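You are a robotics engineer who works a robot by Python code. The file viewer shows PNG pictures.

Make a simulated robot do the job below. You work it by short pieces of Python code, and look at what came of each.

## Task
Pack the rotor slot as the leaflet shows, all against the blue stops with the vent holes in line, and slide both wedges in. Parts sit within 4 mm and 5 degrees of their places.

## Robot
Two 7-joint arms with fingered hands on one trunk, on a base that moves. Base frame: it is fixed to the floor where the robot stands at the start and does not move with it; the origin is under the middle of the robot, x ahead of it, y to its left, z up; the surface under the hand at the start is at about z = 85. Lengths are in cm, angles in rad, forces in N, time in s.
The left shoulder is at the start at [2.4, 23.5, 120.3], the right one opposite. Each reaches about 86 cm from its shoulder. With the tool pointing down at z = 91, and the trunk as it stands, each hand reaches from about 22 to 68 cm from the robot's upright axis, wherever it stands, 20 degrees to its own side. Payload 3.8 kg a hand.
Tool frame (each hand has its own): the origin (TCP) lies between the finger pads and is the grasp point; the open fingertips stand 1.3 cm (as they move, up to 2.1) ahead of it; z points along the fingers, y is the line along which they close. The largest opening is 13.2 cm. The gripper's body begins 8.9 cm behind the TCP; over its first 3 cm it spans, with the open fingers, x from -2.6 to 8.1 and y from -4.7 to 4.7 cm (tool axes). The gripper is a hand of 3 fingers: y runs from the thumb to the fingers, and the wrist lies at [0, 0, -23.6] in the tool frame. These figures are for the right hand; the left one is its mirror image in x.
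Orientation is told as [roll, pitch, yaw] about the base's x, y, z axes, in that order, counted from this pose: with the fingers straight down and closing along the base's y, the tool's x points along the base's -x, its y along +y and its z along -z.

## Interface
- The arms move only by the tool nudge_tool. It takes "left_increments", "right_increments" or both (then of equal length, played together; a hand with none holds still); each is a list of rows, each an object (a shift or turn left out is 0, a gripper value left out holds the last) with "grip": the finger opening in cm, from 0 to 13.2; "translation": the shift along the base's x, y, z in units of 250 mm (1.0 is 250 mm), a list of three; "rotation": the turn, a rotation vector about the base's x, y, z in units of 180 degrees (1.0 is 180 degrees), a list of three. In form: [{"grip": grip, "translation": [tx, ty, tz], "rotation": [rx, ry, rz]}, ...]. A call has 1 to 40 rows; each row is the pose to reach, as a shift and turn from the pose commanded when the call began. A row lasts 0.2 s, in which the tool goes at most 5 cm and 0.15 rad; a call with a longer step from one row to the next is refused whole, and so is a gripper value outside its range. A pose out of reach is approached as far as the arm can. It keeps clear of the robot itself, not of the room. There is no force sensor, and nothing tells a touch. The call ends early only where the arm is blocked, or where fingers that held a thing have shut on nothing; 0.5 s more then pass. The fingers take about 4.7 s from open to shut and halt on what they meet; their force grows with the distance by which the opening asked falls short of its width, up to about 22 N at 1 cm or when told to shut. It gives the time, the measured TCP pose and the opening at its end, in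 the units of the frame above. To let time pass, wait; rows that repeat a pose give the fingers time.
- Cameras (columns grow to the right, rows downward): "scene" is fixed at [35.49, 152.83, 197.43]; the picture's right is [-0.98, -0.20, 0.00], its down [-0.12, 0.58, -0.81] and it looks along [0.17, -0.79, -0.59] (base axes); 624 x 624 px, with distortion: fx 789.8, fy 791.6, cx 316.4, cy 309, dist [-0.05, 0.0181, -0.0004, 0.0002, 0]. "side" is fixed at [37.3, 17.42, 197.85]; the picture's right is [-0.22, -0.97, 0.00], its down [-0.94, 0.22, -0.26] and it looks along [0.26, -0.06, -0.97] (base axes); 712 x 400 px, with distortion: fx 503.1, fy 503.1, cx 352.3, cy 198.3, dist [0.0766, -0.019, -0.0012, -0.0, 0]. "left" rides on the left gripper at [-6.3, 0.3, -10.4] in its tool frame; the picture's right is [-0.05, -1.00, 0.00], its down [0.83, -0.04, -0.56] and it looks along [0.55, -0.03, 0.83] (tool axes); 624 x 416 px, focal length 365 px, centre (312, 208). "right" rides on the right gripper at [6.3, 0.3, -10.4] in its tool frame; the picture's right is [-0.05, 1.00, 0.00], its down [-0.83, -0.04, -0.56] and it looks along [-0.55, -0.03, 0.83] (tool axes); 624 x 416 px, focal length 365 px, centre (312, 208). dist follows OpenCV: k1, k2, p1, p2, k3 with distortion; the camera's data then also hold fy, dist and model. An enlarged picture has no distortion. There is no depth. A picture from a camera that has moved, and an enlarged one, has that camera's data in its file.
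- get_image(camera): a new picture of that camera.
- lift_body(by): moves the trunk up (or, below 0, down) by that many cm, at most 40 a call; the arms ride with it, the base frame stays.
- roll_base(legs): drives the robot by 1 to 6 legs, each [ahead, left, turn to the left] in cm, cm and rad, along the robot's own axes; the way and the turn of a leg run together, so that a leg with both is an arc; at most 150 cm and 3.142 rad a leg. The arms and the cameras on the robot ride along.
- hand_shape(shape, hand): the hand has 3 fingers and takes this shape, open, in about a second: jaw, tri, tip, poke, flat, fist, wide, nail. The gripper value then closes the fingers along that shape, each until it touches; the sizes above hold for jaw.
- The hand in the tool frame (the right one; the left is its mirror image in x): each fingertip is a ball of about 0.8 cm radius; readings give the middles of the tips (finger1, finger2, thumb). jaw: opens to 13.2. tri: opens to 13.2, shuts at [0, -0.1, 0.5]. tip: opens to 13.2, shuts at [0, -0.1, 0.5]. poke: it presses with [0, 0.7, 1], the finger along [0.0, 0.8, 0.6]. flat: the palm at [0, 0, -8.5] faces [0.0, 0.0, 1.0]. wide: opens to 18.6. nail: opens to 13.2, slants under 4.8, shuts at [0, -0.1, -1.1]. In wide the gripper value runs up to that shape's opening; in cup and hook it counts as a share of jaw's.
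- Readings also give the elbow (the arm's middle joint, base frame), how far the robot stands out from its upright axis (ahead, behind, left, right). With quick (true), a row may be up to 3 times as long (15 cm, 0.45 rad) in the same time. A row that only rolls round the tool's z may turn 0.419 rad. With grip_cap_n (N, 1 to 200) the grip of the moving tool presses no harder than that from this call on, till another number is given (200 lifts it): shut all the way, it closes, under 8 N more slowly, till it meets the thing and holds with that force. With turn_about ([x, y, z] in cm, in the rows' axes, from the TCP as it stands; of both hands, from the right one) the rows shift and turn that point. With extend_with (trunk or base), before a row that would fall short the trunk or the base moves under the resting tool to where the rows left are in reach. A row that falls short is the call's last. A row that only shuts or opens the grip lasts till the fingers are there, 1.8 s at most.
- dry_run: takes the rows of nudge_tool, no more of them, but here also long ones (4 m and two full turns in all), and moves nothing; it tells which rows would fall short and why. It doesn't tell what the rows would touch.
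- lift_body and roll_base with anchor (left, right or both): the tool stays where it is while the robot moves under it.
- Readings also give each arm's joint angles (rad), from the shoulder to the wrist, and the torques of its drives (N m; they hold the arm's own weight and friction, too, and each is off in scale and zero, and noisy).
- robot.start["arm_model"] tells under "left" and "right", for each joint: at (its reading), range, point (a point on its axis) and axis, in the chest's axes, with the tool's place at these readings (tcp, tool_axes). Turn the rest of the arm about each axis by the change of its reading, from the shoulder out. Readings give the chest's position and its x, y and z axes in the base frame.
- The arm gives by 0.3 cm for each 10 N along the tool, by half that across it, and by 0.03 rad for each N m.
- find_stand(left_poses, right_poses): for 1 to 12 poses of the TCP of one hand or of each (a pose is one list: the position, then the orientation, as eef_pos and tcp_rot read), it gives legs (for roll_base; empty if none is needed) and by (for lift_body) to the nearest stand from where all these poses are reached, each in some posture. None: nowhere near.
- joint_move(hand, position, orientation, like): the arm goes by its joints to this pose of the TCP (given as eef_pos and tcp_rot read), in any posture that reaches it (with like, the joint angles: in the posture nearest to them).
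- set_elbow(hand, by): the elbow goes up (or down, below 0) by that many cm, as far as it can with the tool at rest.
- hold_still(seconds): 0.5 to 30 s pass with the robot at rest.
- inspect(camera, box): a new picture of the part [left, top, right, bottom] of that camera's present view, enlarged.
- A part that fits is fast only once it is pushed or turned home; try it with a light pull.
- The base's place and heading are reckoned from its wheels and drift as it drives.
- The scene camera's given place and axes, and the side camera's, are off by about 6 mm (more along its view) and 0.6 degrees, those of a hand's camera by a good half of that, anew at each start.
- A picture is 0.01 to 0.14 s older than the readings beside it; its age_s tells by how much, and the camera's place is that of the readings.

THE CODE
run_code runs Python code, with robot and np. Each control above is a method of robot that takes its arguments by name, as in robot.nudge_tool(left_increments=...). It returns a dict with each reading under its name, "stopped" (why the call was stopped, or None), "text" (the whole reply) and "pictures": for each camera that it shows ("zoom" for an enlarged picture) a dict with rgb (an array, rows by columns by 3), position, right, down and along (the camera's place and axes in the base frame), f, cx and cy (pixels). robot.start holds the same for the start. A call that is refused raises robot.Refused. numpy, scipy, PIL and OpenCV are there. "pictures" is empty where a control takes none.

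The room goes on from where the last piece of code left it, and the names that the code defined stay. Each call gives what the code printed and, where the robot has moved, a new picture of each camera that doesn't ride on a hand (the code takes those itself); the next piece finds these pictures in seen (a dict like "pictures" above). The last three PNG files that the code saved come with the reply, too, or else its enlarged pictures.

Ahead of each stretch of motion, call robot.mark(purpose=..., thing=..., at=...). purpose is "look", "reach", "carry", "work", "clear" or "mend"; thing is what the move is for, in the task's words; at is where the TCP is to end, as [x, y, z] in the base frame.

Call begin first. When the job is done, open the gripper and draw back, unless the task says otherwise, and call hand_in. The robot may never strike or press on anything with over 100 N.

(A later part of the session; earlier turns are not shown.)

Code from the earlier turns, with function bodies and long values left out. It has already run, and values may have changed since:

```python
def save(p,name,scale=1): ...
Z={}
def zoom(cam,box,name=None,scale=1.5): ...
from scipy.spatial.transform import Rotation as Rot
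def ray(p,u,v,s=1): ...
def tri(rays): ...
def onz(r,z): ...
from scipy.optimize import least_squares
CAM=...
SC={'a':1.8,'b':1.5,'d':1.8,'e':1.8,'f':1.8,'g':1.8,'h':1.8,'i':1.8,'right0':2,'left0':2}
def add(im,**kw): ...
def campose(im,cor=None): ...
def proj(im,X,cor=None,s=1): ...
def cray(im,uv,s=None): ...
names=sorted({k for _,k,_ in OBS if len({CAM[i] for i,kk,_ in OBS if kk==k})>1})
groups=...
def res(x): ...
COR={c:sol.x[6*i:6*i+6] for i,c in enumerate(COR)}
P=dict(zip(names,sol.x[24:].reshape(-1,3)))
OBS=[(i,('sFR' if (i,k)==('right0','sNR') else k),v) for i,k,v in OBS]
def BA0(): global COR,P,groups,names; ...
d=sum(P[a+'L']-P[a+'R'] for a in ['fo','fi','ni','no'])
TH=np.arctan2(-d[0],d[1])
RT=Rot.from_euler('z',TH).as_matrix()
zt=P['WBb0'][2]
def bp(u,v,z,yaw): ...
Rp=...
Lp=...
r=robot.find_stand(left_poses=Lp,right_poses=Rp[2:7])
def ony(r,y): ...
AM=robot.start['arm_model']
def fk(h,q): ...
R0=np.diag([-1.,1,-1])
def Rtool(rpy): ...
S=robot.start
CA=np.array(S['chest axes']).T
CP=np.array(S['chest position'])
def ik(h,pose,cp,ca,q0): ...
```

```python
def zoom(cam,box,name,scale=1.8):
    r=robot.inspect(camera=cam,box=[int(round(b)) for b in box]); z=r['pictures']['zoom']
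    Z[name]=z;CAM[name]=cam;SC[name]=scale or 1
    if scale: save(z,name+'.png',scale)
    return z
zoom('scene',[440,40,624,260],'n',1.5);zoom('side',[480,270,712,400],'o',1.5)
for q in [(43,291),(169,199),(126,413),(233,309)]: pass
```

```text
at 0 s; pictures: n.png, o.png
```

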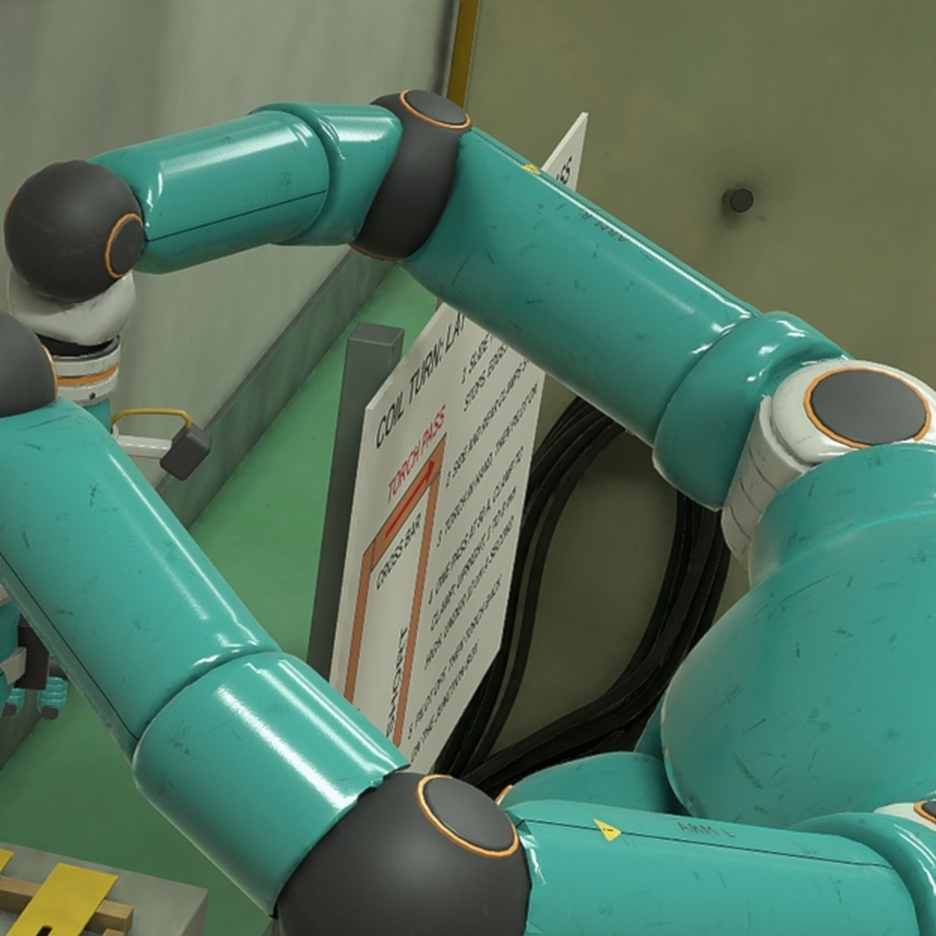

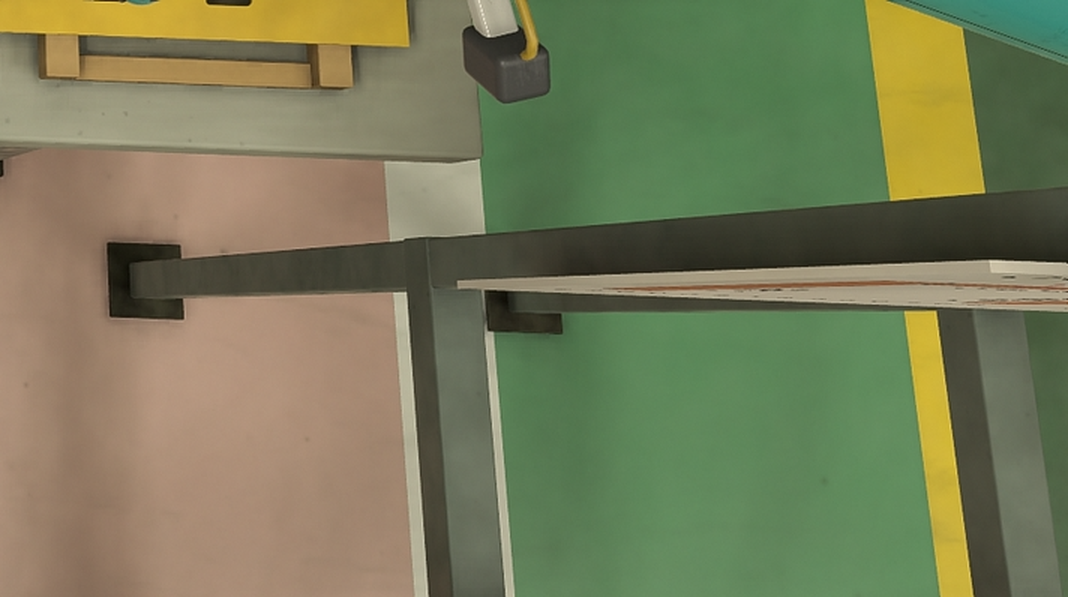

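```python
print(tri([cray('n',(368,407)),cray('o',(992,266))])[0]@RT)
o,d=cray('n',(372,338));o=o@RT;d=d@RT;print(o+d*(-31.5-o[1])/d[1])
for st in [(24,24.5)]:
    cp=RT@(np.array([st[0],st[1],0])+CP-[-.56,.26,0]);ca=RT@CA
    for h,pp in(('right',Rp),):
        for p in pp:
            q0=np.array(AM[h]['at']);q0[6]+=(p[5]-TH)*(1 if h=='left' else -1)
            q,e,el=ik(h,p,cp,ca,q0);print(h,np.array(p[:3])@RT,round(np.degrees(p[5]-TH)),q,round(e,2),el@RT)
```

```text
[ 35.12 -25.81 118.07]
[ 36.72 -31.5  119.88]
right [ 84.7 -10.7  88.3] 88 [ 1.43  0.86 -1.37  0.81  1.66 -1.39 -2.87] 0.0 [ 55.48 -14.61 117.04]
right [ 84.7 -10.7  97. ] 88 [ 1.55  0.93 -1.35  0.86  1.69 -1.53 -2.85] 0.0 [ 55.15 -15.33 121.43]
right [ 47.68 -16.5   87.2 ] 90 [ 1.25  1.96 -1.69  2.4   1.4  -0.96 -2.4 ] 0.0 [ 27.96 -30.72 128.26]
right [ 75.67 -16.5   87.5 ] 90 [ 1.31  1.23 -1.38  1.34  1.66 -1.29 -2.77] 0.0 [ 47.88 -24.25 119.05]
right [61.66 -3.2  87.2 ] -90 [ 1.3   1.35 -1.41  2.1   1.46 -1.25  1.06] 0.0 [ 45.23 -26.26 120.48]
right [65.65 16.   89.  ] 90 [ 1.49  0.79 -1.4   1.84  1.48 -1.4  -1.78] 0.0 [ 56.74 -12.08 117.84]
right [ 65.65  16.   100.  ] 90 [ 1.68  0.86 -1.31  1.86  1.7  -1.53 -1.79] 0.0 [ 56.3  -12.4  124.42]
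right [85.26 13.7  86.5 ] 37 [ 1.55  0.39 -1.42  0.67  1.63 -1.38 -1.64] 0.0 [ 59.08   0.3  115.58]
right [65.65 27.   94.  ] 90 [ 1.67  0.51 -1.38  1.63  1.6  -1.46 -1.69] 0.0 [ 59.24  -2.06 120.7 ]
at 0 s; pictures: none, as the robot has not moved
```

```python
def B(u,v,z): return [float(a) for a in RT@np.array([u,v,z])]
def show(r,hs=('left','right')):
    global S
    S=r
    print('t',r['time_s'],'stopped',r['stopped'])
    for h in hs:
        Rb=RT.T@Rot.from_euler('xyz',r[h+'_tcp_rot']).as_matrix()
        print(h,np.array(r[h+'_eef_pos'])@RT,np.degrees(Rot.from_matrix(Rb).as_euler('xyz')),'w',r[h+'_gripper_width'],'q',np.array(r[h+'_joint angles']),'el',np.array(r[h+'_elbow'])@RT)
robot.mark(purpose='reach',thing='slot liner',at=B(84.7,-10.7,88))
r=robot.set_elbow(hand='right',by=10);show(r)
x,y,hd=r['robot x, y, heading']
tgt=RT@np.array([24,27,0]);dth=TH-hd
dl=Rot.from_euler('z',-hd).apply(tgt-[x,y,0])[:2]
V=np.array([[np.sin(dth),-(1-np.cos(dth))],[1-np.cos(dth),np.sin(dth)]])/dth
al=np.linalg.solve(V,dl);print(al,dth)
r=robot.roll_base(legs=[[float(al[0]),float(al[1]),float(dth)]]);show(r);print(r['text'])
```

```text
t 1.6 stopped None
left [ 38.96  32.44 117.53] [ 0.06 -0.06 14.98] w 13.19 q [ 1.84  1.12 -1.13  1.56 -1.25  1.89 -0.65] el [ 15.24  47.4  131.17]
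right [ 47.82  -7.4  109.45] [ 0.17 -0.06 14.92] w 13.22 q [ 2.25  1.14 -1.93  1.77  2.13 -1.34 -0.69] el [ 33.53 -32.93 138.35]
[28.04 23.46] -0.2663882163521044
t 4.7 stopped None
left [ 69.94  48.5  117.5 ] [-0.06  0.06  0.48] w 13.19 q [ 1.84  1.12 -1.13  1.56 -1.25  1.89 -0.65] el [ 50.76  69.15 130.67]
right [ 68.68   7.76 109.43] [0.   0.06 0.48] w 13.22 q [ 2.24  1.14 -1.93  1.77  2.13 -1.34 -0.69] el [ 48.39 -13.48 138.46]
time_s: 4.7
left_eef_pos: [80.1, 28.78, 117.5]
left_tcp_rot: [-0.001, 0.001, -0.253]
left_gripper_width: 13.19
left_shape: jaw
left_fingertips: [[-1.2, 7.43, 0.49], [1.18, 7.41, 0.47], [0.07, -7.48, 0.38]]
left_joint angles: [1.841, 1.117, -1.133, 1.56, -1.248, 1.887, -0.648]
left_joint torques: [13.86, 4.24, 5.61, -0.03, -0.01, -0.05, 0.09]
left_elbow: [66.9, 53.68, 130.67]
right_eef_pos: [68.35, -10.25, 109.43]
right_tcp_rot: [0.0, 0.001, -0.253]
right_gripper_width: 13.22
right_shape: jaw
right_fingertips: [[1.17, 7.45, 0.47], [-1.26, 7.38, 0.5], [0.0, -7.54, 0.36]]
right_joint angles: [2.244, 1.141, -1.925, 1.766, 2.128, -1.342, -0.693]
right_joint torques: [15.22, 2.14, 5.55, -1.7, 0.05, -0.04, 0.26]
right_elbow: [43.26, -25.53, 138.46]
trunk travel left (down, up): [-48.1, 0.1]
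robot x, y, heading: [30.66, 19.54, -0.257]
stands out: [54.8, 28.0, 48.9, 48.2]
chest position: [28.69, 19.99, 118.28]
chest axes: [[0.9606, -0.2476, -0.1258], [0.2496, 0.9684, -0.0003], [0.1219, -0.0311, 0.9921]]
at 5 s; pictures: scene, side
```

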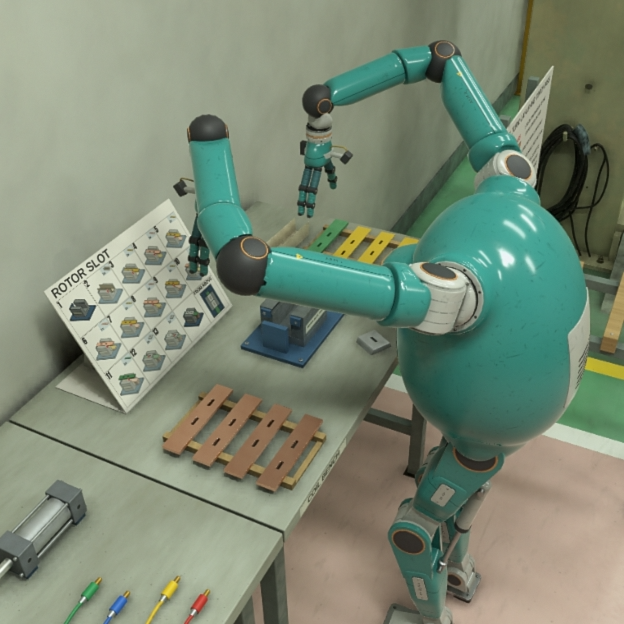

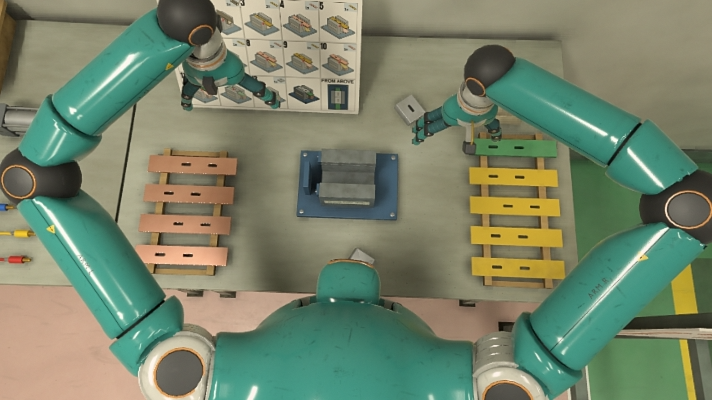

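```python
ST={}
def snap(c,name,scale=2):
    r=robot.get_image(camera=c); p=r['pictures'][c]; Z[name]=p;CAM[name]=c;SC[name]=scale or 1;ST[name]=S
    if scale: save(p,name+'.png',scale)
    return r
r=snap('left','left1');snap('right','right1');print(r.keys())
print({k:repr(v.tolist()) if hasattr(v,'tolist') else v for k,v in Z['right1'].items() if k!='rgb'})
```

```text
dict_keys(['stopped', 'text', 'taken', 'pictures'])
{'position': '[62.55, -8.41, 119.69]', 'right': '[0.3013, 0.9535, 0.0012]', 'down': '[0.7931, -0.2513, 0.5548]', 'along': '[0.5294, -0.1663, -0.832]', 'f': 365.2, 'cx': 312.0, 'cy': 208.0, 'age_s': 0.032}
at 5 s; pictures: left1.png, right1.png
```

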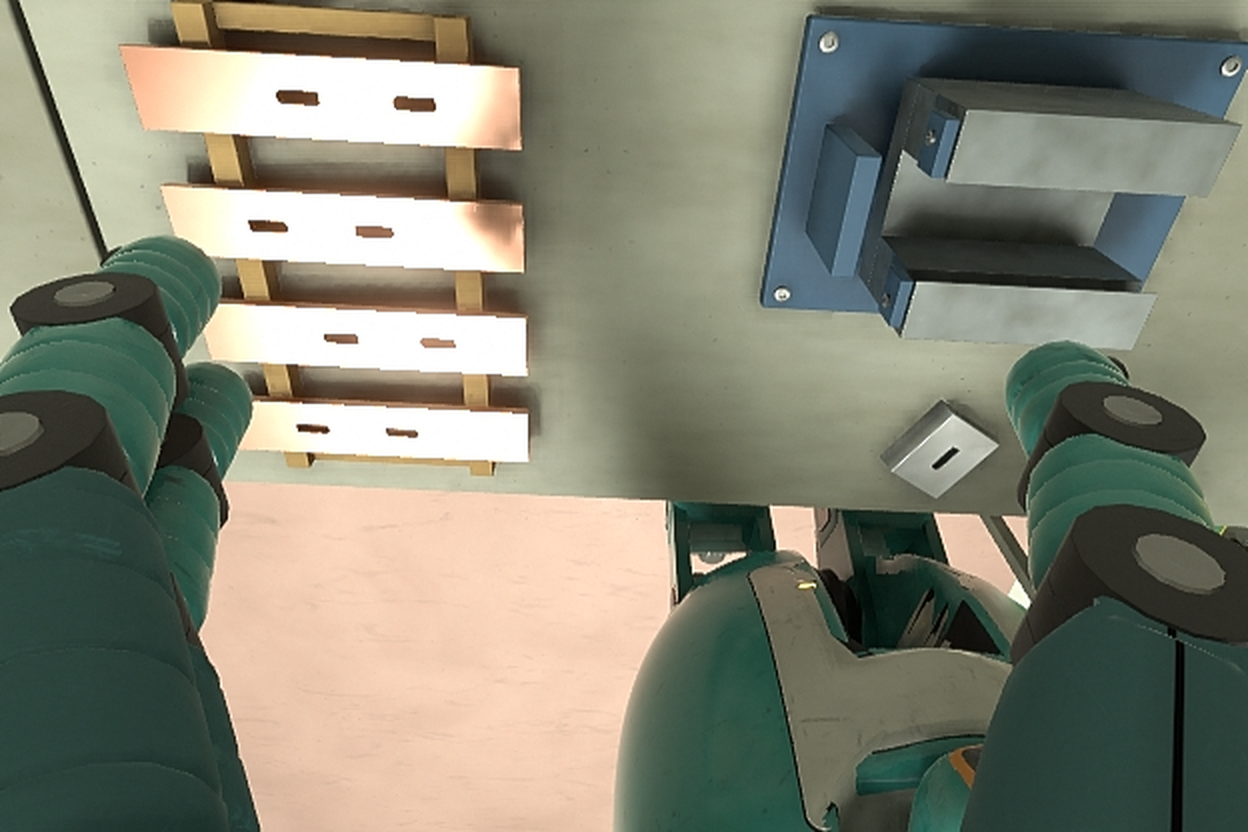

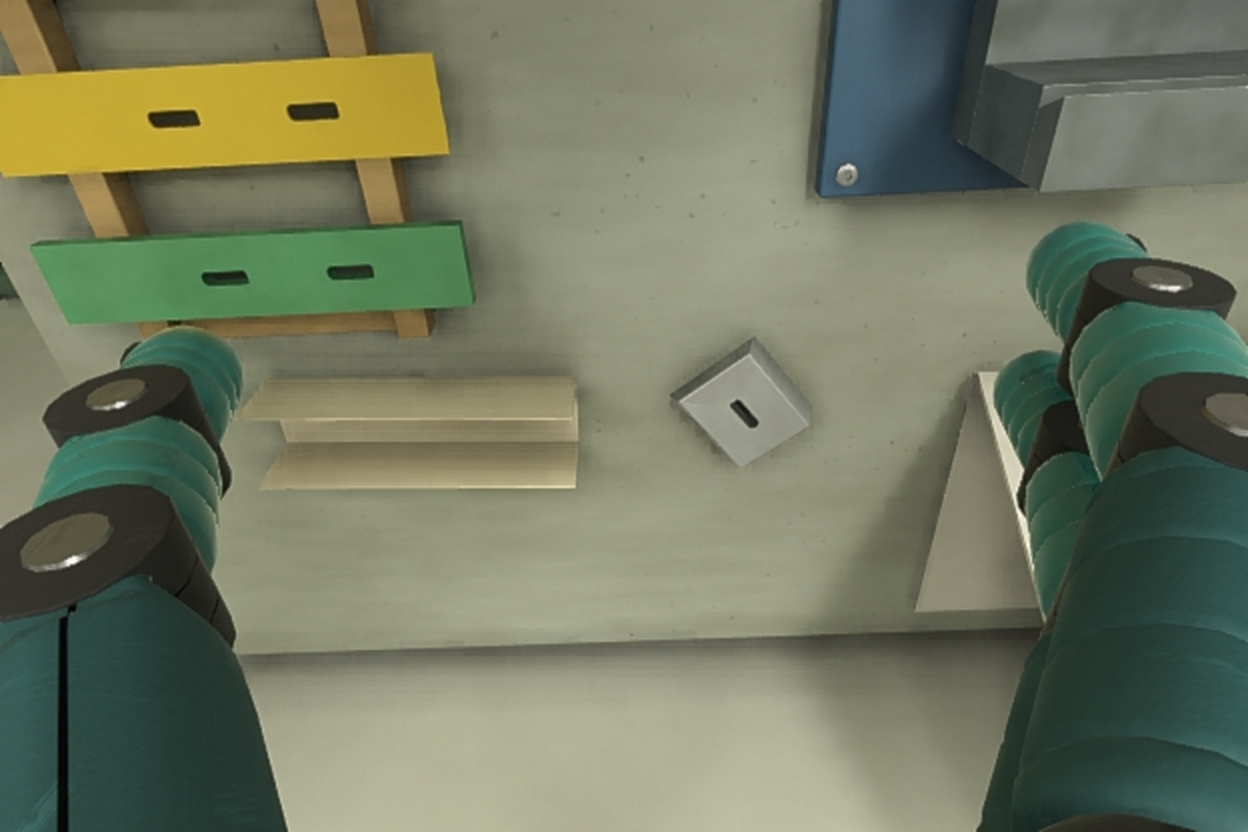

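```python
add('left1',C0FL=(119,44),C0FR=(520,69),C0NR=(522,149),C0NL=(143,128),C0h0=(297,97),C0h1=(414,103),C1h0=(267,226),C1h1=(374,232),C2h0=(341,338),C2h1=(437,343),C3h0=(313,428),C3h1=(402,432),C1NR=(524,271),C2NR=(526,375),C3NR=(528,461),
 sFL=(828,42),sFR=(1232,65),sNL=(782,294),foL=(967,110),foR=(1242,124),fiR=(1207,196),fiL=(945,182),niL=(914,281),niR=(1158,294),noR=(1131,349),noL=(898,336),WBh=(945,457),WB0=(950,416),WB1=(995,447),WB2=(938,497),WB3=(893,466))
add('k',WB2=(724,591),WB3=(541,672))
add('right1',Y0NL=(433,53),Y0FL=(449,153),Y0FR=(3,176),Y0h0=(313,111),Y0h1=(174,118),Gh0=(350,271),Gh1=(225,278),GNL=(460,224),GFL=(473,304),GFR=(70,324),GNR=(30,246),sFR=(847,174),fiR=(1064,96),foR=(1040,191),ledR=(1042,85),flR=(984,65),WAh=(744,414),WA0=(810,422),WA1=(741,467),WA2=(678,404),WA3=(748,356),LnL=(573,420),LfL=(577,488),LfR=(259,489),LnR=(239,421),LbL=(575,377),LbR=(268,378))
from scipy.sparse import lil_matrix
COR['base']=np.zeros(6);PIC={}
def campose(im,cor=None,pic=None):
    cor=cor or COR;pic=PIC if pic is None else pic
    p=Z[im]; c=cor[CAM[im]]
    R=np.array([p['right'],p['down'],p['along']]).T;U,_,Vt=np.linalg.svd(R);R=U@Vt
    o=np.array(p['position'])+R@c[:3]; R=R@Rot.from_rotvec(c[3:]).as_matrix()
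    if CAM[im] in('side','scene') or im in('right0','left0'):
        b=cor['base'];Rb=Rot.from_rotvec(b[3:]).as_matrix();c0=np.array([30,20,90.]);o=Rb@(o-c0)+c0+b[:3];R=Rb@R
    if im in pic:
        o=o+pic[im][:3];R=Rot.from_rotvec(pic[im][3:]).as_matrix()@R
    return o,R
def proj(im,X,cor=None,s=1,pic=None):
    o,R=campose(im,cor,pic);p=Z[im]; Y=(np.asarray(X)-o)@R
    uv=np.stack([p['cx']+p['f']*Y[...,0]/Y[...,2],p['cy']+p.get('fy',p['f'])*Y[...,1]/Y[...,2]],-1)
    return (uv+0.5)*s-0.5
def BA():
    global names,P,COR,PIC
    names=sorted({k for _,k,_ in OBS if len({CAM[i] for i,kk,_ in OBS if kk==k})>1})
    P={k:tri([cray(i,v) for i,kk,v in OBS if kk==k])[0] for k in names}
    groups=[[k for k in names if k.startswith(g)] for g in ['C','Y','G']]+[['foL','foR','fiL','fiR','niL','niR','noL','noR'],['sFL','sNL','sNR','sFR'],['WAh','WBh','WA0','WA1','WA2','WA3','WB0','WB1','WB2','WB3']]
    ims=sorted({i for i,_,_ in OBS});hp=[i for i in ims if CAM[i] in('left','right')]
    oo={im:[(k,v) for i,k,v in OBS if i==im and k in P] for im in ims}
    n0=6*len(COR);n1=n0+6*len(hp)
    def un(x): return {c:x[6*i:6*i+6] for i,c in enumerate(COR)},{c:x[n0+6*i:n0+6*i+6] for i,c in enumerate(hp)},dict(zip(names,x[n1:].reshape(-1,3)))
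    def res(x):
        cor,pic,Q=un(x);r=[]
        for im in ims:
            r.append(((proj(im,[Q[k] for k,_ in oo[im]],cor,SC[im],pic)-np.array([v for _,v in oo[im]]))/0.8).ravel())
        for c in cor:
            if c=='base': r.append(cor[c]/np.array([2,2,.05,.001,.001,.03]))
            else: r.append(cor[c]/((1 if c in('side','scene') else .55)*np.array([.4,.4,.7,.007,.007,.007])))
        for c in pic: r.append(pic[c]/np.array([.05,.05,.05,.002,.002,.002]))
        for g in groups:
            z=np.array([Q[k][2] for k in g]); r.append((z-z.mean())/0.02)
        return np.concatenate(r)
    x0=np.r_[np.concatenate([COR[c] for c in COR]),np.zeros(6*len(hp)),np.array([P[k] for k in names]).ravel()]
    sol=least_squares(res,x0,x_scale='jac',max_nfev=12)
    COR,PIC,P=un(sol.x);print(np.sqrt(np.mean(sol.fun**2)))
    sd=np.sqrt(np.diag(np.linalg.inv(sol.jac.T@sol.jac)))
    for i,(c,v) in enumerate({**COR,**PIC}.items()): print(c,v[:3],np.degrees(v[3:]),'sd',sd[6*i:6*i+3],np.degrees(sd[6*i+3:6*i+6]))
    for i,k,v in OBS:
        if k in P:
            e=proj(i,P[k],None,SC[i])-v
            if np.linalg.norm(e)>2.2: print(i,k,e)
BA()
d=sum(P[a+'L']-P[a+'R'] for a in ['fo','fi','ni','no']); print(np.degrees(np.arctan2(-d[0],d[1])))
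d=sum(P['C%dh0'%i]-P['Y%dh0'%i] for i in range(4)); TH=np.arctan2(-d[0],d[1]);print(np.degrees(TH))
RT=Rot.from_euler('z',TH).as_matrix()
for k in names:
    if k[0] not in 'CYG' or 'h' in k: print(k,P[k]@RT)
```

```text
0.8230833447089693
side [ 0.14  0.01 -0.29] [ 0.18  0.2  -0.1 ] sd [0.18 0.19 0.3 ] [0.07 0.07 0.11]
scene [ 0.13  0.08 -0.19] [ 0.19 -0.09  0.84] sd [0.31 0.23 0.55] [0.05 0.1  0.09]
left [ 0.1  -0.03  0.26] [ 0.09 -0.24 -0.08] sd [0.16 0.18 0.19] [0.12 0.13 0.14]
right [ 0.12  0.1  -0.04] [ 0.11  0.01 -0.05] sd [0.18 0.17 0.2 ] [0.1  0.11 0.12]
base [-0.36 -0.2  -0.03] [ 0.03 -0.02  0.32] sd [0.16 0.15 0.04] [0.05 0.05 0.14]
left1 [-0. -0. -0.] [ 0.06 -0.04 -0.02] sd [0.05 0.05 0.05] [0.1  0.1  0.11]
right0 [ 0.    0.   -0.03] [ 0.03  0.01 -0.  ] sd [0.05 0.05 0.05] [0.09 0.09 0.1 ]
right1 [0.   0.   0.03] [-0.02  0.03  0.02] sd [0.05 0.05 0.04] [0.09 0.09 0.1 ]
b niL [-1.29 -1.81]
b st2 [ 1.72 -1.64]
h noL [1.57 1.85]
left1 WB0 [ 2.29 -2.43]
left1 WB1 [ 3.39 -2.1 ]
left1 WB3 [-1.8   3.26]
right1 WA0 [-1.43  2.85]
right1 WA2 [ 1.12 -2.52]
right1 LnL [-0.65 -2.15]
right1 LnR [-3.79 -1.23]
-14.610063330891467
-14.616904021280352
C0h0 [68.41 65.19 87.26]
C0h1 [68.43 59.2  87.25]
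C1h0 [61.44 68.24 87.26]
C1h1 [61.42 62.24 87.25]
C2h0 [54.43 65.18 87.27]
C2h1 [54.41 59.2  87.26]
C3h0 [47.44 68.23 87.25]
C3h1 [47.45 62.25 87.25]
Gh0 [75.43 -5.75 87.4 ]
Gh1 [ 75.42 -11.75  87.4 ]
LbL [82.94  4.1  85.11]
LbR [ 82.25 -12.97  84.99]
LfL [87.36  3.97 89.29]
LfR [ 86.65 -13.08  89.21]
LnL [82.95  4.14 89.21]
LnR [ 82.17 -12.8   89.28]
WA0 [85.97 16.83 86.34]
WA1 [88.72 13.2  86.32]
WA2 [84.09  9.68 86.31]
WA3 [81.36 13.34 86.33]
WAb0 [85.66 17.33 85.07]
WAb3 [81.02 13.71 84.99]
WAh [85.06 13.25 86.34]
WB0 [50.45 25.11 86.35]
WB1 [48.06 21.13 86.34]
WB2 [43.14 24.04 86.31]
WB3 [45.47 27.98 86.29]
WBb0 [50.76 25.56 85.01]
WBh [46.82 24.53 86.34]
Y0h0 [68.42 -5.73 86.81]
Y0h1 [ 68.4  -11.74  86.81]
Y1h0 [61.43 -8.77 86.81]
Y1h1 [ 61.41 -14.77  86.82]
Y2h0 [54.43 -5.74 86.81]
Y3h0 [47.44 -5.73 86.81]
Y3h1 [ 47.44 -11.74  86.81]
fiL [67.84 33.73 94.4 ]
fiR [67.83 21.74 94.42]
flR [67.76 21.72 88.16]
foL [70.89 33.72 94.42]
foR [70.89 21.75 94.42]
ledL [67.77 33.69 92.93]
ledR [67.75 21.73 92.96]
niL [63.01 33.74 94.39]
niR [63.03 21.74 94.41]
noL [59.97 33.72 94.4 ]
noR [59.96 21.74 94.43]
sFL [72.3  38.13 86.45]
sFR [72.31 17.34 86.44]
sNL [58.53 38.12 86.45]
sNR [58.54 17.34 86.47]
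st1 [68.34 37.43 92.91]
st2 [68.37 36.32 92.86]
st3 [62.47 36.3  92.84]
st4 [62.47 37.42 92.82]
at 5 s; pictures: none, as the robot has not moved
```

```python
def cur(h,r=None):
    r=r or S
    Rb=RT.T@Rot.from_euler('xyz',r[h+'_tcp_rot']).as_matrix()
    y,a,b=np.degrees(Rot.from_matrix(Rb).as_euler('zxy'))   # yaw first, then tilts about bench u and v
    return np.r_[np.array(r[h+'_eef_pos'])@RT,y,a,b]
def Rof(p): return Rot.from_euler('zxy',p[3:6],degrees=True).as_matrix()
GR={'left':13.2,'right':13.2}
def W(u=None,v=None,z=None,yaw=None,ru=None,rv=None,g=None,sp=20,t=0): return dict(p=[u,v,z,yaw,ru,rv],g=g,sp=sp,t=t)
def rows(h,wps,sm=0.4):
    p0=cur(h);T=[0];Q=[p0];G=[];g=GR[h]
    for w in wps:
        q=np.array([a if b is None else b for a,b in zip(Q[-1],w['p'])],float)
        dt=max(np.linalg.norm(q[:3]-Q[-1][:3])/w['sp'],np.radians(np.linalg.norm(q[3:]-Q[-1][3:]))/0.72,w['t'],0.01)
        if w['g'] is not None: g=w['g']
        G.append((T[-1],g));T.append(T[-1]+dt);Q.append(q)
    Q=np.array(Q);n=int(np.ceil((T[-1]+sm)/0.2));out=[]
    for t in np.linspace(0,T[-1]+sm,n+1)[1:]:
        ts=np.linspace(t-sm,t,21);q=np.array([np.interp(ts,T,Q[:,i]).mean() for i in range(6)])
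        gg=[g_ for t_,g_ in G if t_<=max(t-sm,0)+1e-9][-1]
        rv=RT@Rot.from_matrix(Rof(q)@Rof(p0).T).as_rotvec()
        out.append({'grip':float(gg),'translation':[float(a) for a in RT@(q[:3]-p0[:3])/25],'rotation':[float(a) for a in rv/np.pi]})
    return out
def go(left=None,right=None,dry=False,sm=0.4,**kw):
    R={h:rows(h,w,sm) for h,w in(('left',left),('right',right)) if w}
    n=max(len(v) for v in R.values());R={h:v+[v[-1]]*(n-len(v)) for h,v in R.items()}
    a={h+'_increments':v for h,v in R.items()}
    if dry: print(n,robot.dry_run(**a)['text']);return
    r=robot.nudge_tool(**a,**kw)
    for h in R: GR[h]=R[h][-1]['grip']
    show(r,list(R));return r
def grip(h,g,n=1,**kw):
    r=robot.nudge_tool(**{h+'_increments':[{'grip':g}]*n},**kw);GR[h]=g;show(r,[h]);print(r[h+'_fingertips']);return r
print(cur('right'))
go(right=[W(84.5,-11.15,94,-92.4,0,0,g=6.5),W(z=88)],dry=True)
```

```text
[ 68.72   7.33 109.43   0.12  -0.     0.06]
15 every row is in reach
right fingertips at the last pose, as now bent (base frame): [[86.4, -33.2, 87.5], [85.7, -35.5, 87.5], [71.8, -30.0, 87.6]]
at 5 s; pictures: scene, side
```

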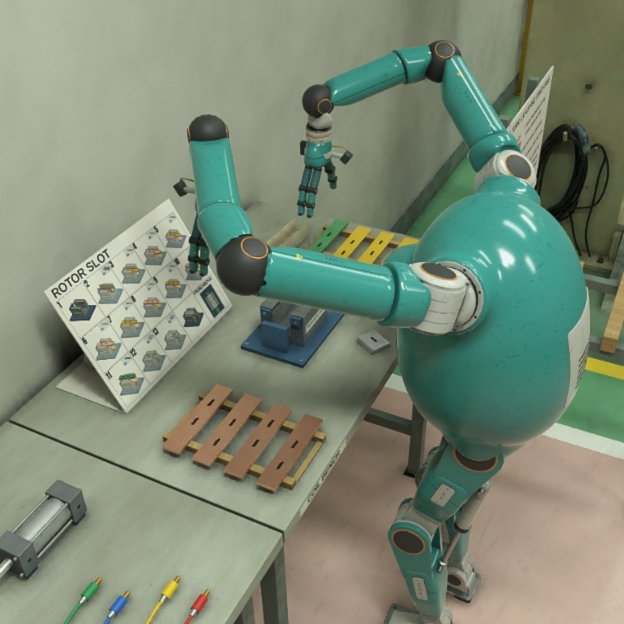

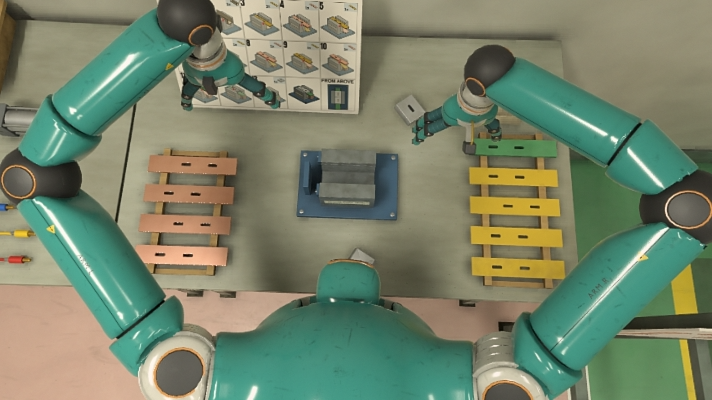

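```python
robot.mark(purpose='reach',thing='slot liner',at=B(84.5,-11.15,87.8))
r=go(right=[W(84.5,-11.15,93,-92.4,0,0,g=6.2)]);print(r['right_fingertips'],r['chest position'])
snap('right','right2')
def zat(cam,X,half,name,scale=1.8):
    p=robot.start['pictures'][cam] if cam in('side','scene') else robot.get_image(camera=cam)['pictures'][cam]
    Y=np.array([p['right'],p['down'],p['along']])@(RT@np.array(X)-p['position']);x=Y[:2]/Y[2]
    if 'dist' in p: r2=x@x;x=x*(1+p['dist'][0]*r2+p['dist'][1]*r2*r2)
    c=np.array([p['cx'],p['cy']])+p['f']*x;H,Wd=p['rgb'].shape[:2];hh=np.array([half,half*H/Wd])
    c=np.clip(c,hh,np.array([Wd,H])-hh)
    return zoom(cam,[*(c-hh),*(c+hh)],name,scale)
zat('scene',(82,-8,92),55,'p',1.6);zat('side',(82,-8,90),70,'q',1.6)
```

```text
t 8.0 stopped None
right [ 84.78 -11.11  93.01] [ -0.06  -0.17 -92.47] w 6.18 q [ 1.75  0.88 -2.09  0.78  2.27 -1.24  0.11] el [ 55.82 -10.74 124.65]
[[1.21, 3.93, 0.51], [-1.14, 3.93, 0.45], [-0.05, -3.96, 0.45]] [28.64, 19.96, 118.37]
at 8 s; pictures: scene, side, right2.png, p.png, q.png
```

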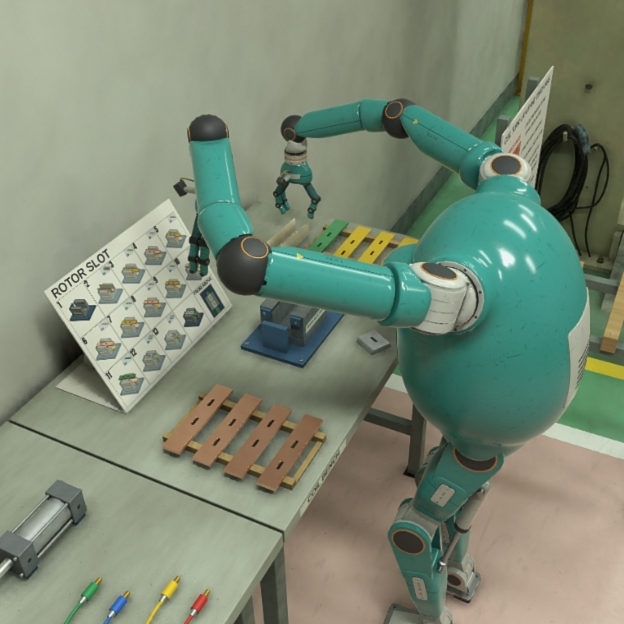

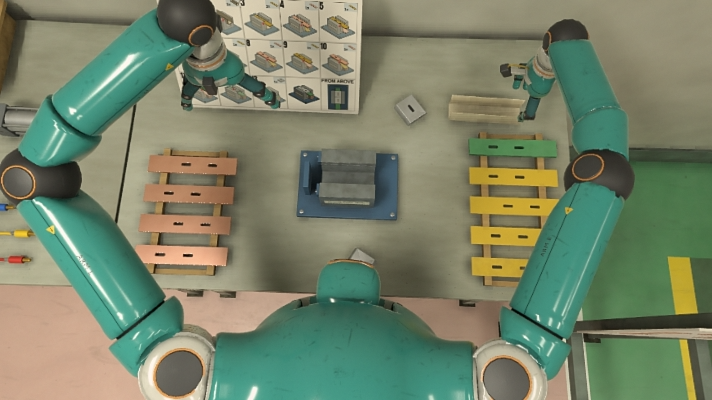

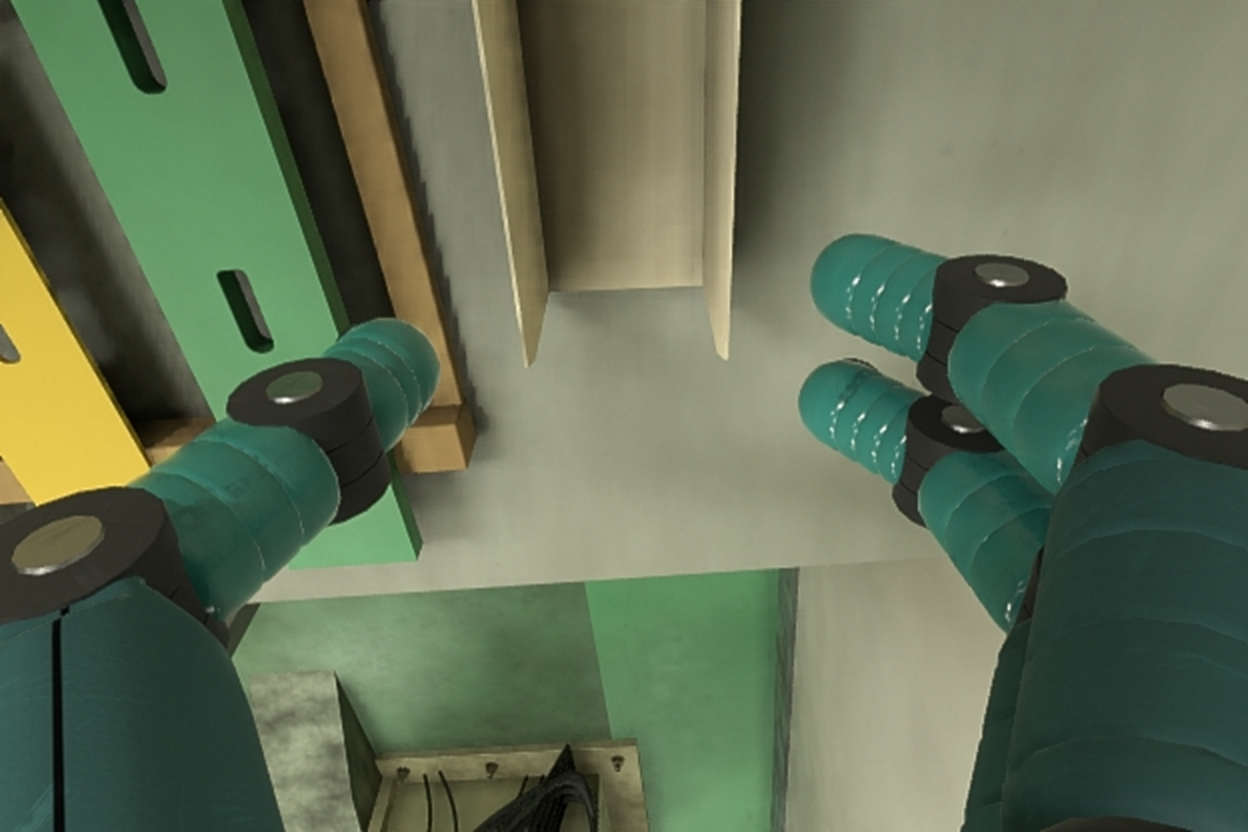

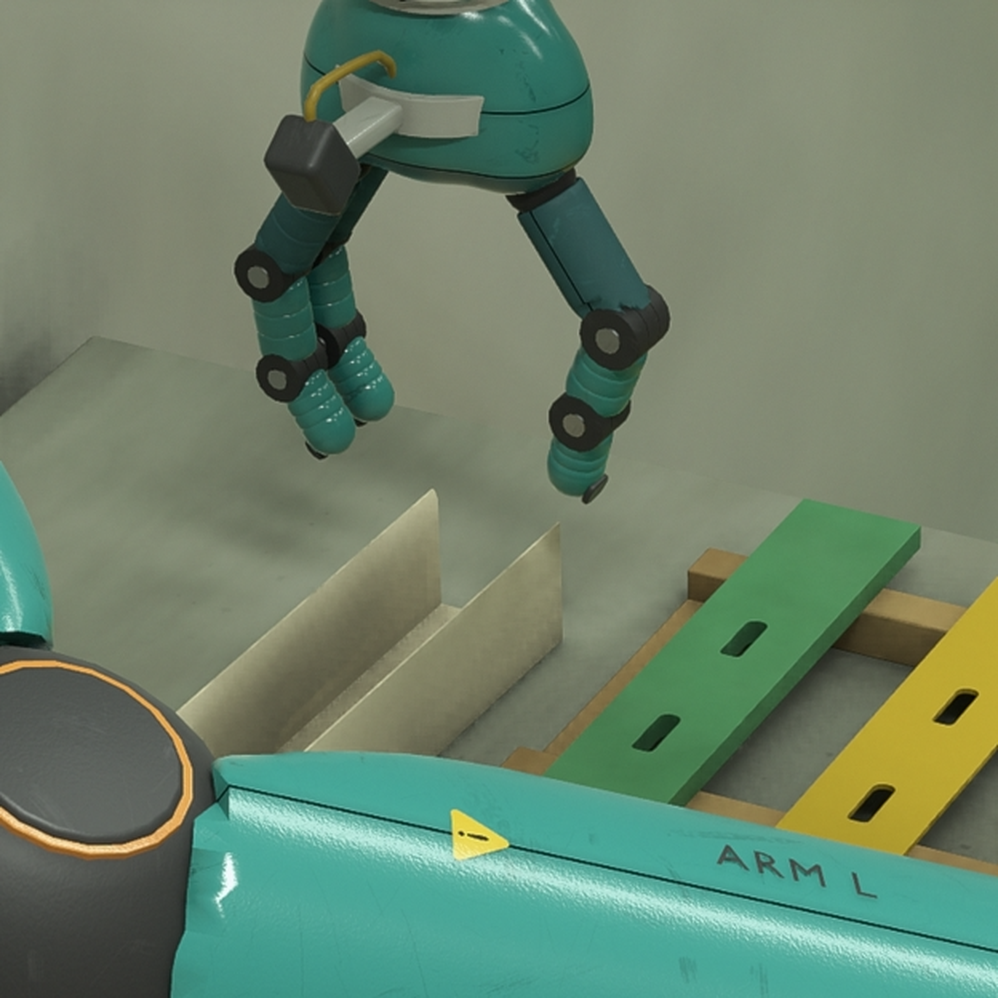

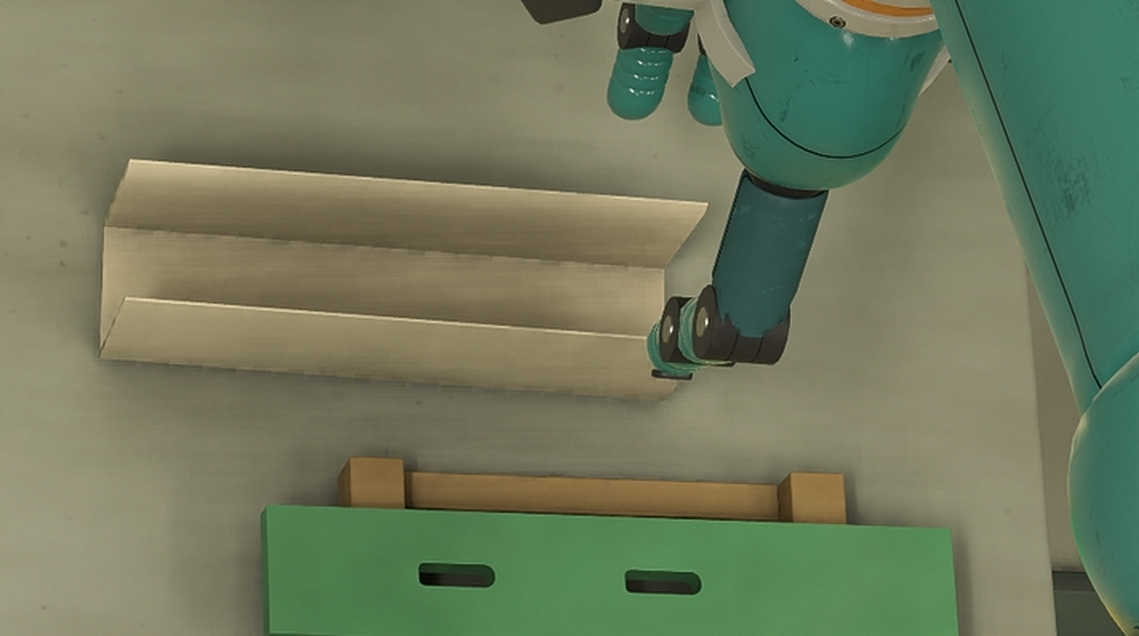

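```python
from scipy.ndimage import map_coordinates,gaussian_filter1d
def edge_search(im,uv,nrm,k=4):
    img=Z[im]['rgb'].astype(np.float32);ts=np.arange(-k-2,k+2.01,0.25);tg=np.stack([-nrm[:,1],nrm[:,0]],1)
    prof=0
    for a in(-1,0,1):
        pp=uv[:,None]+ts[None,:,None]*nrm[:,None]+a*tg[:,None]
        prof=prof+np.stack([map_coordinates(img[...,c],[pp[...,1],pp[...,0]],order=1,mode='nearest') for c in range(3)],-1)/3
    g=np.linalg.norm(gaussian_filter1d(prof,2.5,axis=1,order=1),axis=-1)*4
    g2=g.copy();g2[:,:8]=0;g2[:,-8:]=0;i=g2.argmax(1);n=np.arange(len(i))
    a,b,c=g[n,i-1],g[n,i],g[n,i+1];off=np.clip(0.5*(a-c)/np.minimum(a-2*b+c,-1e-6),-1,1)
    t=ts[i]+off*0.25;H,Wd=img.shape[:2]
    ok=(b>5)&(b>=a)&(b>=c)&(uv[:,0]>3)&(uv[:,0]<Wd-4)&(uv[:,1]>3)&(uv[:,1]<H-4)
    return uv+t[:,None]*nrm,ok
def tips(h,r=None):
    r=r or S;return np.array(r[h+'_eef_pos'])+np.array(r[h+'_fingertips'])@Rtool(r[h+'_tcp_rot']).T
def ballfit(im,X,a0,a1,rad=0.8,k=5):
    o,R=campose(im);d=(X-o)/np.linalg.norm(X-o);e1=R[:,0]-d*(d@R[:,0]);e1/=np.linalg.norm(e1);e2=np.cross(d,e1)
    an=np.radians(np.linspace(a0,a1,30));E=np.outer(np.cos(an),e1)+np.outer(np.sin(an),e2);x=np.array([0,0,rad])
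    for kk in(k,2):
        f=lambda x,dr=0:proj(im,X+x[0]*e1+x[1]*e2+(x[2]+dr)*E)
        n=f(x,.01)-f(x);n/=np.linalg.norm(n,axis=1)[:,None];m,ok=edge_search(im,f(x),n,kk)
        s=least_squares(lambda x:((f(x)-m)*n).sum(1)[ok],x,loss='cauchy',f_scale=.3);x=s.x
    print(im,x,ok.sum(),np.abs(s.fun).mean().round(2))
    return tuple(proj(im,X+x[0]*e1+x[1]*e2,None,SC[im]))
T=tips('right')
for X,a in zip(T,[(110,280),(110,260),(-100,50)]): print(ballfit('right2',X,*a))
print(ballfit('q',T[0],20,180,k=8));print([proj('p',X,None,1.6) for X in T])
print({k:proj('right2',P[k],None,2) for k in['Gh1','GFR','LnR','LfR']})
```

```text
right2 [-0.06 -0.3   0.77] 25 0.1
(np.float64(858.900097774412), np.float64(281.12704501418136))
right2 [-0.1  -0.39  0.72] 16 0.1
(np.float64(840.0436297625522), np.float64(400.34301191069324))
right2 [ 0.06 -0.08  0.63] 22 0.79
(np.float64(398.5736621527286), np.float64(383.27380579347647))
q [-0.07  0.34  0.75] 30 0.06
(np.float64(633.8134072660997), np.float64(93.36488520803705))
[array([322.05, 423.75]), array([361.41, 388.53]), array([570.06, 462.41])]
{'Gh1': array([242.13, 320.54]), 'GFR': array([412.08, 566.27]), 'LnR': array([514.93, 375.68]), 'LfR': array([715.43, 368.98])}
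at 8 s; pictures: none, as the robot has not moved
```

```python
add('right2',Gh1=(245,311),GFR=(417,560),LnR=(527,367),LfR=(728,359))
add('p',Gh1=(744,638),Gh0=(656,733),Y0h1=(955,707),Y0h0=(871,803),LnR=(558,521),LfR=(432,488))
add('q',Gh0=(456,575),Gh1=(663,582),LfL=(129,160),LfR=(708,203),LnL=(126,297),LbL=(100,358))
TIP=[('right2',T[0],(858.9,281.1)),('right2',T[1],(840.0,400.3)),('q',T[0],(633.8,93.4))]
def near(im,uv,X):
    o,d=cray(im,uv);return o+d*((X-o)@d)
TIP.append(('right2',T[2],ballfit('right2',near('right2',(392,365),T[2]),-100,30)))
for X,uv,a in zip(T,[(330,432),(369,397),(573,470)],[(-20,100),(-20,100),(90,200)]): TIP.append(('p',X,ballfit('p',near('p',uv,X),*a)))
TL=tips('left',ST['left1'])
for X,uv,a in zip(TL,[(168,287),(208,407),(1058,392)],[(-100,40),(-100,30),(150,280)]): TIP.append(('left1',X,ballfit('left1',near('left1',uv,X),*a)))
TR=tips('right',ST['right1'])
for X,uv,a in zip(TR,[(1080,272),(1038,396),(190,377)],[(140,280),(150,280),(-100,30)]): TIP.append(('right1',X,ballfit('right1',near('right1',uv,X),*a)))
LINK={'p':'right2','q':'right2'}
def BA():
    global names,P,COR,PIC
    names=sorted({k for _,k,_ in OBS if len({CAM[i] for i,kk,_ in OBS if kk==k})>1})
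    P={k:tri([cray(i,v) for i,kk,v in OBS if kk==k])[0] for k in names}
    groups=[[k for k in names if k.startswith(g)] for g in ['C','Y','G']]+[['foL','foR','fiL','fiR','niL','niR','noL','noR'],['sFL','sNL','sNR','sFR'],['WAh','WBh','WA0','WA1','WA2','WA3','WB0','WB1','WB2','WB3']]
    ims=sorted({i for i,_,_ in OBS});hp=[i for i in ims if CAM[i] in('left','right')]
    oo={im:[(k,v) for i,k,v in OBS if i==im and k in P] for im in ims}
    n0=6*len(COR);n1=n0+6*len(hp)
    def un(x): return {c:x[6*i:6*i+6] for i,c in enumerate(COR)},{c:x[n0+6*i:n0+6*i+6] for i,c in enumerate(hp)},dict(zip(names,x[n1:].reshape(-1,3)))
    def te(im,X,uv,cor,pic):
        if im in LINK:
            l=LINK[im];o=Z[l]['position'];X=o+pic[l][:3]+Rot.from_rotvec(pic[l][3:]).apply(X-o)
        return (proj(im,X,cor,SC[im],{})-uv)/SC[im]/Z[im]['f']*((X-Z[im]['position'])@Z[im]['along'])
    def res(x):
        cor,pic,Q=un(x);r=[]
        for im in ims:
            r.append(((proj(im,[Q[k] for k,_ in oo[im]],cor,SC[im],pic)-np.array([v for _,v in oo[im]]))/0.9).ravel())
        for t in TIP: r.append(te(*t,cor,pic)/0.04)
        for c in cor:
            if c=='base': r.append(cor[c]/np.array([2,2,.05,.001,.001,.03]))
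            else: r.append(cor[c]/((1 if c in('side','scene') else .55)*np.array([.5,.5,.8,.009,.009,.009])))
        for c in pic: r.append(pic[c]/np.array([.07,.07,.07,.003,.003,.003]))
        for g in groups:
            z=np.array([Q[k][2] for k in g]); r.append((z-z.mean())/0.02)
        return np.concatenate(r)
    x0=np.r_[np.concatenate([COR[c] for c in COR]),np.zeros(6*len(hp)),np.array([P[k] for k in names]).ravel()]
    sol=least_squares(res,x0,x_scale='jac',max_nfev=12)
    COR,PIC,P=un(sol.x);print(np.sqrt(np.mean(sol.fun**2)))
    sd=np.sqrt(np.diag(np.linalg.inv(sol.jac.T@sol.jac)))
    for i,(c,v) in enumerate({**COR,**PIC}.items()): print(c,v[:3],np.degrees(v[3:]),'sd',sd[6*i:6*i+3],np.degrees(sd[6*i+3:6*i+6]))
    for t in TIP: print(t[0],te(*t,COR,PIC),end='; ')
    for i,k,v in OBS:
        if k in P:
            e=proj(i,P[k],None,SC[i])-v
            if np.linalg.norm(e)>2.5: print(i,k,e)
BA()
d=sum(P['C%dh0'%i]-P['Y%dh0'%i] for i in range(4)); TH=np.arctan2(-d[0],d[1]);print(np.degrees(TH))
RT=Rot.from_euler('z',TH).as_matrix()
for k in names:
    if k[0] not in 'CYG' or 'h' in k: print(k,P[k]@RT)
print(cur('right'))
```

```text
right2 [-0.13  0.08  0.9 ] 30 0.28
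p [ 0.03 -0.07  0.73] 29 0.25
p [ 0.03 -0.02  0.74] 30 0.14
p [ 0.11 -0.11  0.89] 30 0.12
left1 [ 0.   -0.05  0.74] 29 0.31
left1 [-0.07 -0.02  0.78] 30 0.33
left1 [ 0.05 -0.01  0.86] 30 0.18
right1 [-0.01 -0.03  0.75] 30 0.36
right1 [ 0.07 -0.03  0.78] 30 0.16
right1 [-0.1  -0.    0.89] 30 0.39
0.8301981497195182
side [ 0.07 -0.06 -0.44] [ 0.24  0.19 -0.16] sd [0.16 0.16 0.15] [0.08 0.08 0.12]
scene [ 0.17 -0.05 -0.39] [ 0.18 -0.16  0.84] sd [0.37 0.19 0.31] [0.06 0.1  0.1 ]
left [0.1  0.08 0.16] [ 0.07 -0.15 -0.  ] sd [0.05 0.04 0.04] [0.16 0.16 0.12]
right [ 0.14  0.3  -0.07] [-0.01  0.05 -0.11] sd [0.04 0.03 0.03] [0.12 0.13 0.1 ]
base [-0.44 -0.34 -0.02] [ 0.02 -0.    0.4 ] sd [0.14 0.14 0.05] [0.05 0.05 0.14]
left1 [0.07 0.   0.03] [ 0.16 -0.12  0.13] sd [0.06 0.06 0.05] [0.14 0.14 0.13]
right0 [ 0.   -0.   -0.04] [ 0.02  0.07 -0.03] sd [0.07 0.07 0.06] [0.13 0.12 0.13]
right1 [-0.02 -0.01  0.05] [-0.03  0.11  0.07] sd [0.05 0.06 0.05] [0.11 0.11 0.11]
right2 [-0.05  0.   -0.04] [-0.07  0.06  0.12] sd [0.06 0.06 0.05] [0.14 0.13 0.13]
right2 [0.01 0.08]; right2 [0.06 0.17]; q [ 0.09 -0.02]; right2 [0.17 0.09]; p [-0.02  0.01]; p [-0.01 -0.05]; p [0.04 0.07]; left1 [-0.03 -0.05]; left1 [0.06 0.01]; left1 [-0.02  0.05]; right1 [ 0.04 -0.17]; right1 [-0.11 -0.09]; right1 [-0.15 -0.13]; i LnR [-2.56 -0.06]
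left1 WB0 [ 2.34 -2.38]
left1 WB1 [ 3.45 -2.02]
left1 WB3 [-1.87  3.5 ]
right1 WA0 [-1.48  2.83]
right1 WA2 [ 1.1  -2.54]
right1 LnR [-3.86 -0.98]
-14.479745545645685
C0h0 [68.59 65.04 87.4 ]
C0h1 [68.61 59.04 87.39]
C1h0 [61.61 68.09 87.4 ]
C1h1 [61.6  62.09 87.39]
C2h0 [54.6  65.02 87.41]
C2h1 [54.58 59.05 87.4 ]
C3h0 [47.61 68.08 87.4 ]
C3h1 [47.61 62.09 87.4 ]
Gh0 [75.61 -5.93 87.55]
Gh1 [ 75.58 -11.93  87.57]
LbL [83.13  3.91 85.24]
LbR [ 82.44 -13.17  85.13]
LfL [87.55  3.78 89.43]
LfR [ 86.86 -13.27  89.35]
LnL [83.16  3.93 89.34]
LnR [ 82.4  -13.03  89.39]
WA0 [86.16 16.66 86.48]
WA1 [88.92 13.03 86.47]
WA2 [84.28  9.5  86.46]
WA3 [81.55 13.16 86.48]
WAb0 [85.85 17.16 85.21]
WAb3 [81.21 13.53 85.13]
WAh [85.25 13.07 86.49]
WB0 [50.62 24.94 86.49]
WB1 [48.22 20.96 86.49]
WB2 [43.3  23.88 86.46]
WB3 [45.63 27.83 86.44]
WBb0 [50.93 25.39 85.16]
WBh [46.99 24.36 86.48]
Y0h0 [68.61 -5.91 86.95]
Y0h1 [ 68.59 -11.93  86.95]
Y1h0 [61.6  -8.95 86.95]
Y1h1 [ 61.59 -14.96  86.96]
Y2h0 [54.6  -5.92 86.95]
Y3h0 [47.61 -5.91 86.95]
Y3h1 [ 47.61 -11.93  86.95]
fiL [68.01 33.56 94.56]
fiR [68.   21.57 94.57]
flR [67.94 21.55 88.3 ]
foL [71.07 33.56 94.57]
foR [71.07 21.58 94.57]
ledL [67.94 33.53 93.09]
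ledR [67.93 21.56 93.11]
niL [63.18 33.58 94.54]
niR [63.2  21.58 94.57]
noL [60.13 33.56 94.56]
noR [60.13 21.58 94.58]
sFL [72.48 37.97 86.6 ]
sFR [72.49 17.16 86.59]
sNL [58.7  37.96 86.6 ]
sNR [58.71 17.17 86.61]
st1 [68.51 37.27 93.07]
st2 [68.54 36.16 93.02]
st3 [62.64 36.14 93.  ]
st4 [62.64 37.26 92.97]
[ 84.75 -11.31  93.01 -92.61  -0.17   0.07]
at 8 s; pictures: none, as the robot has not moved
```

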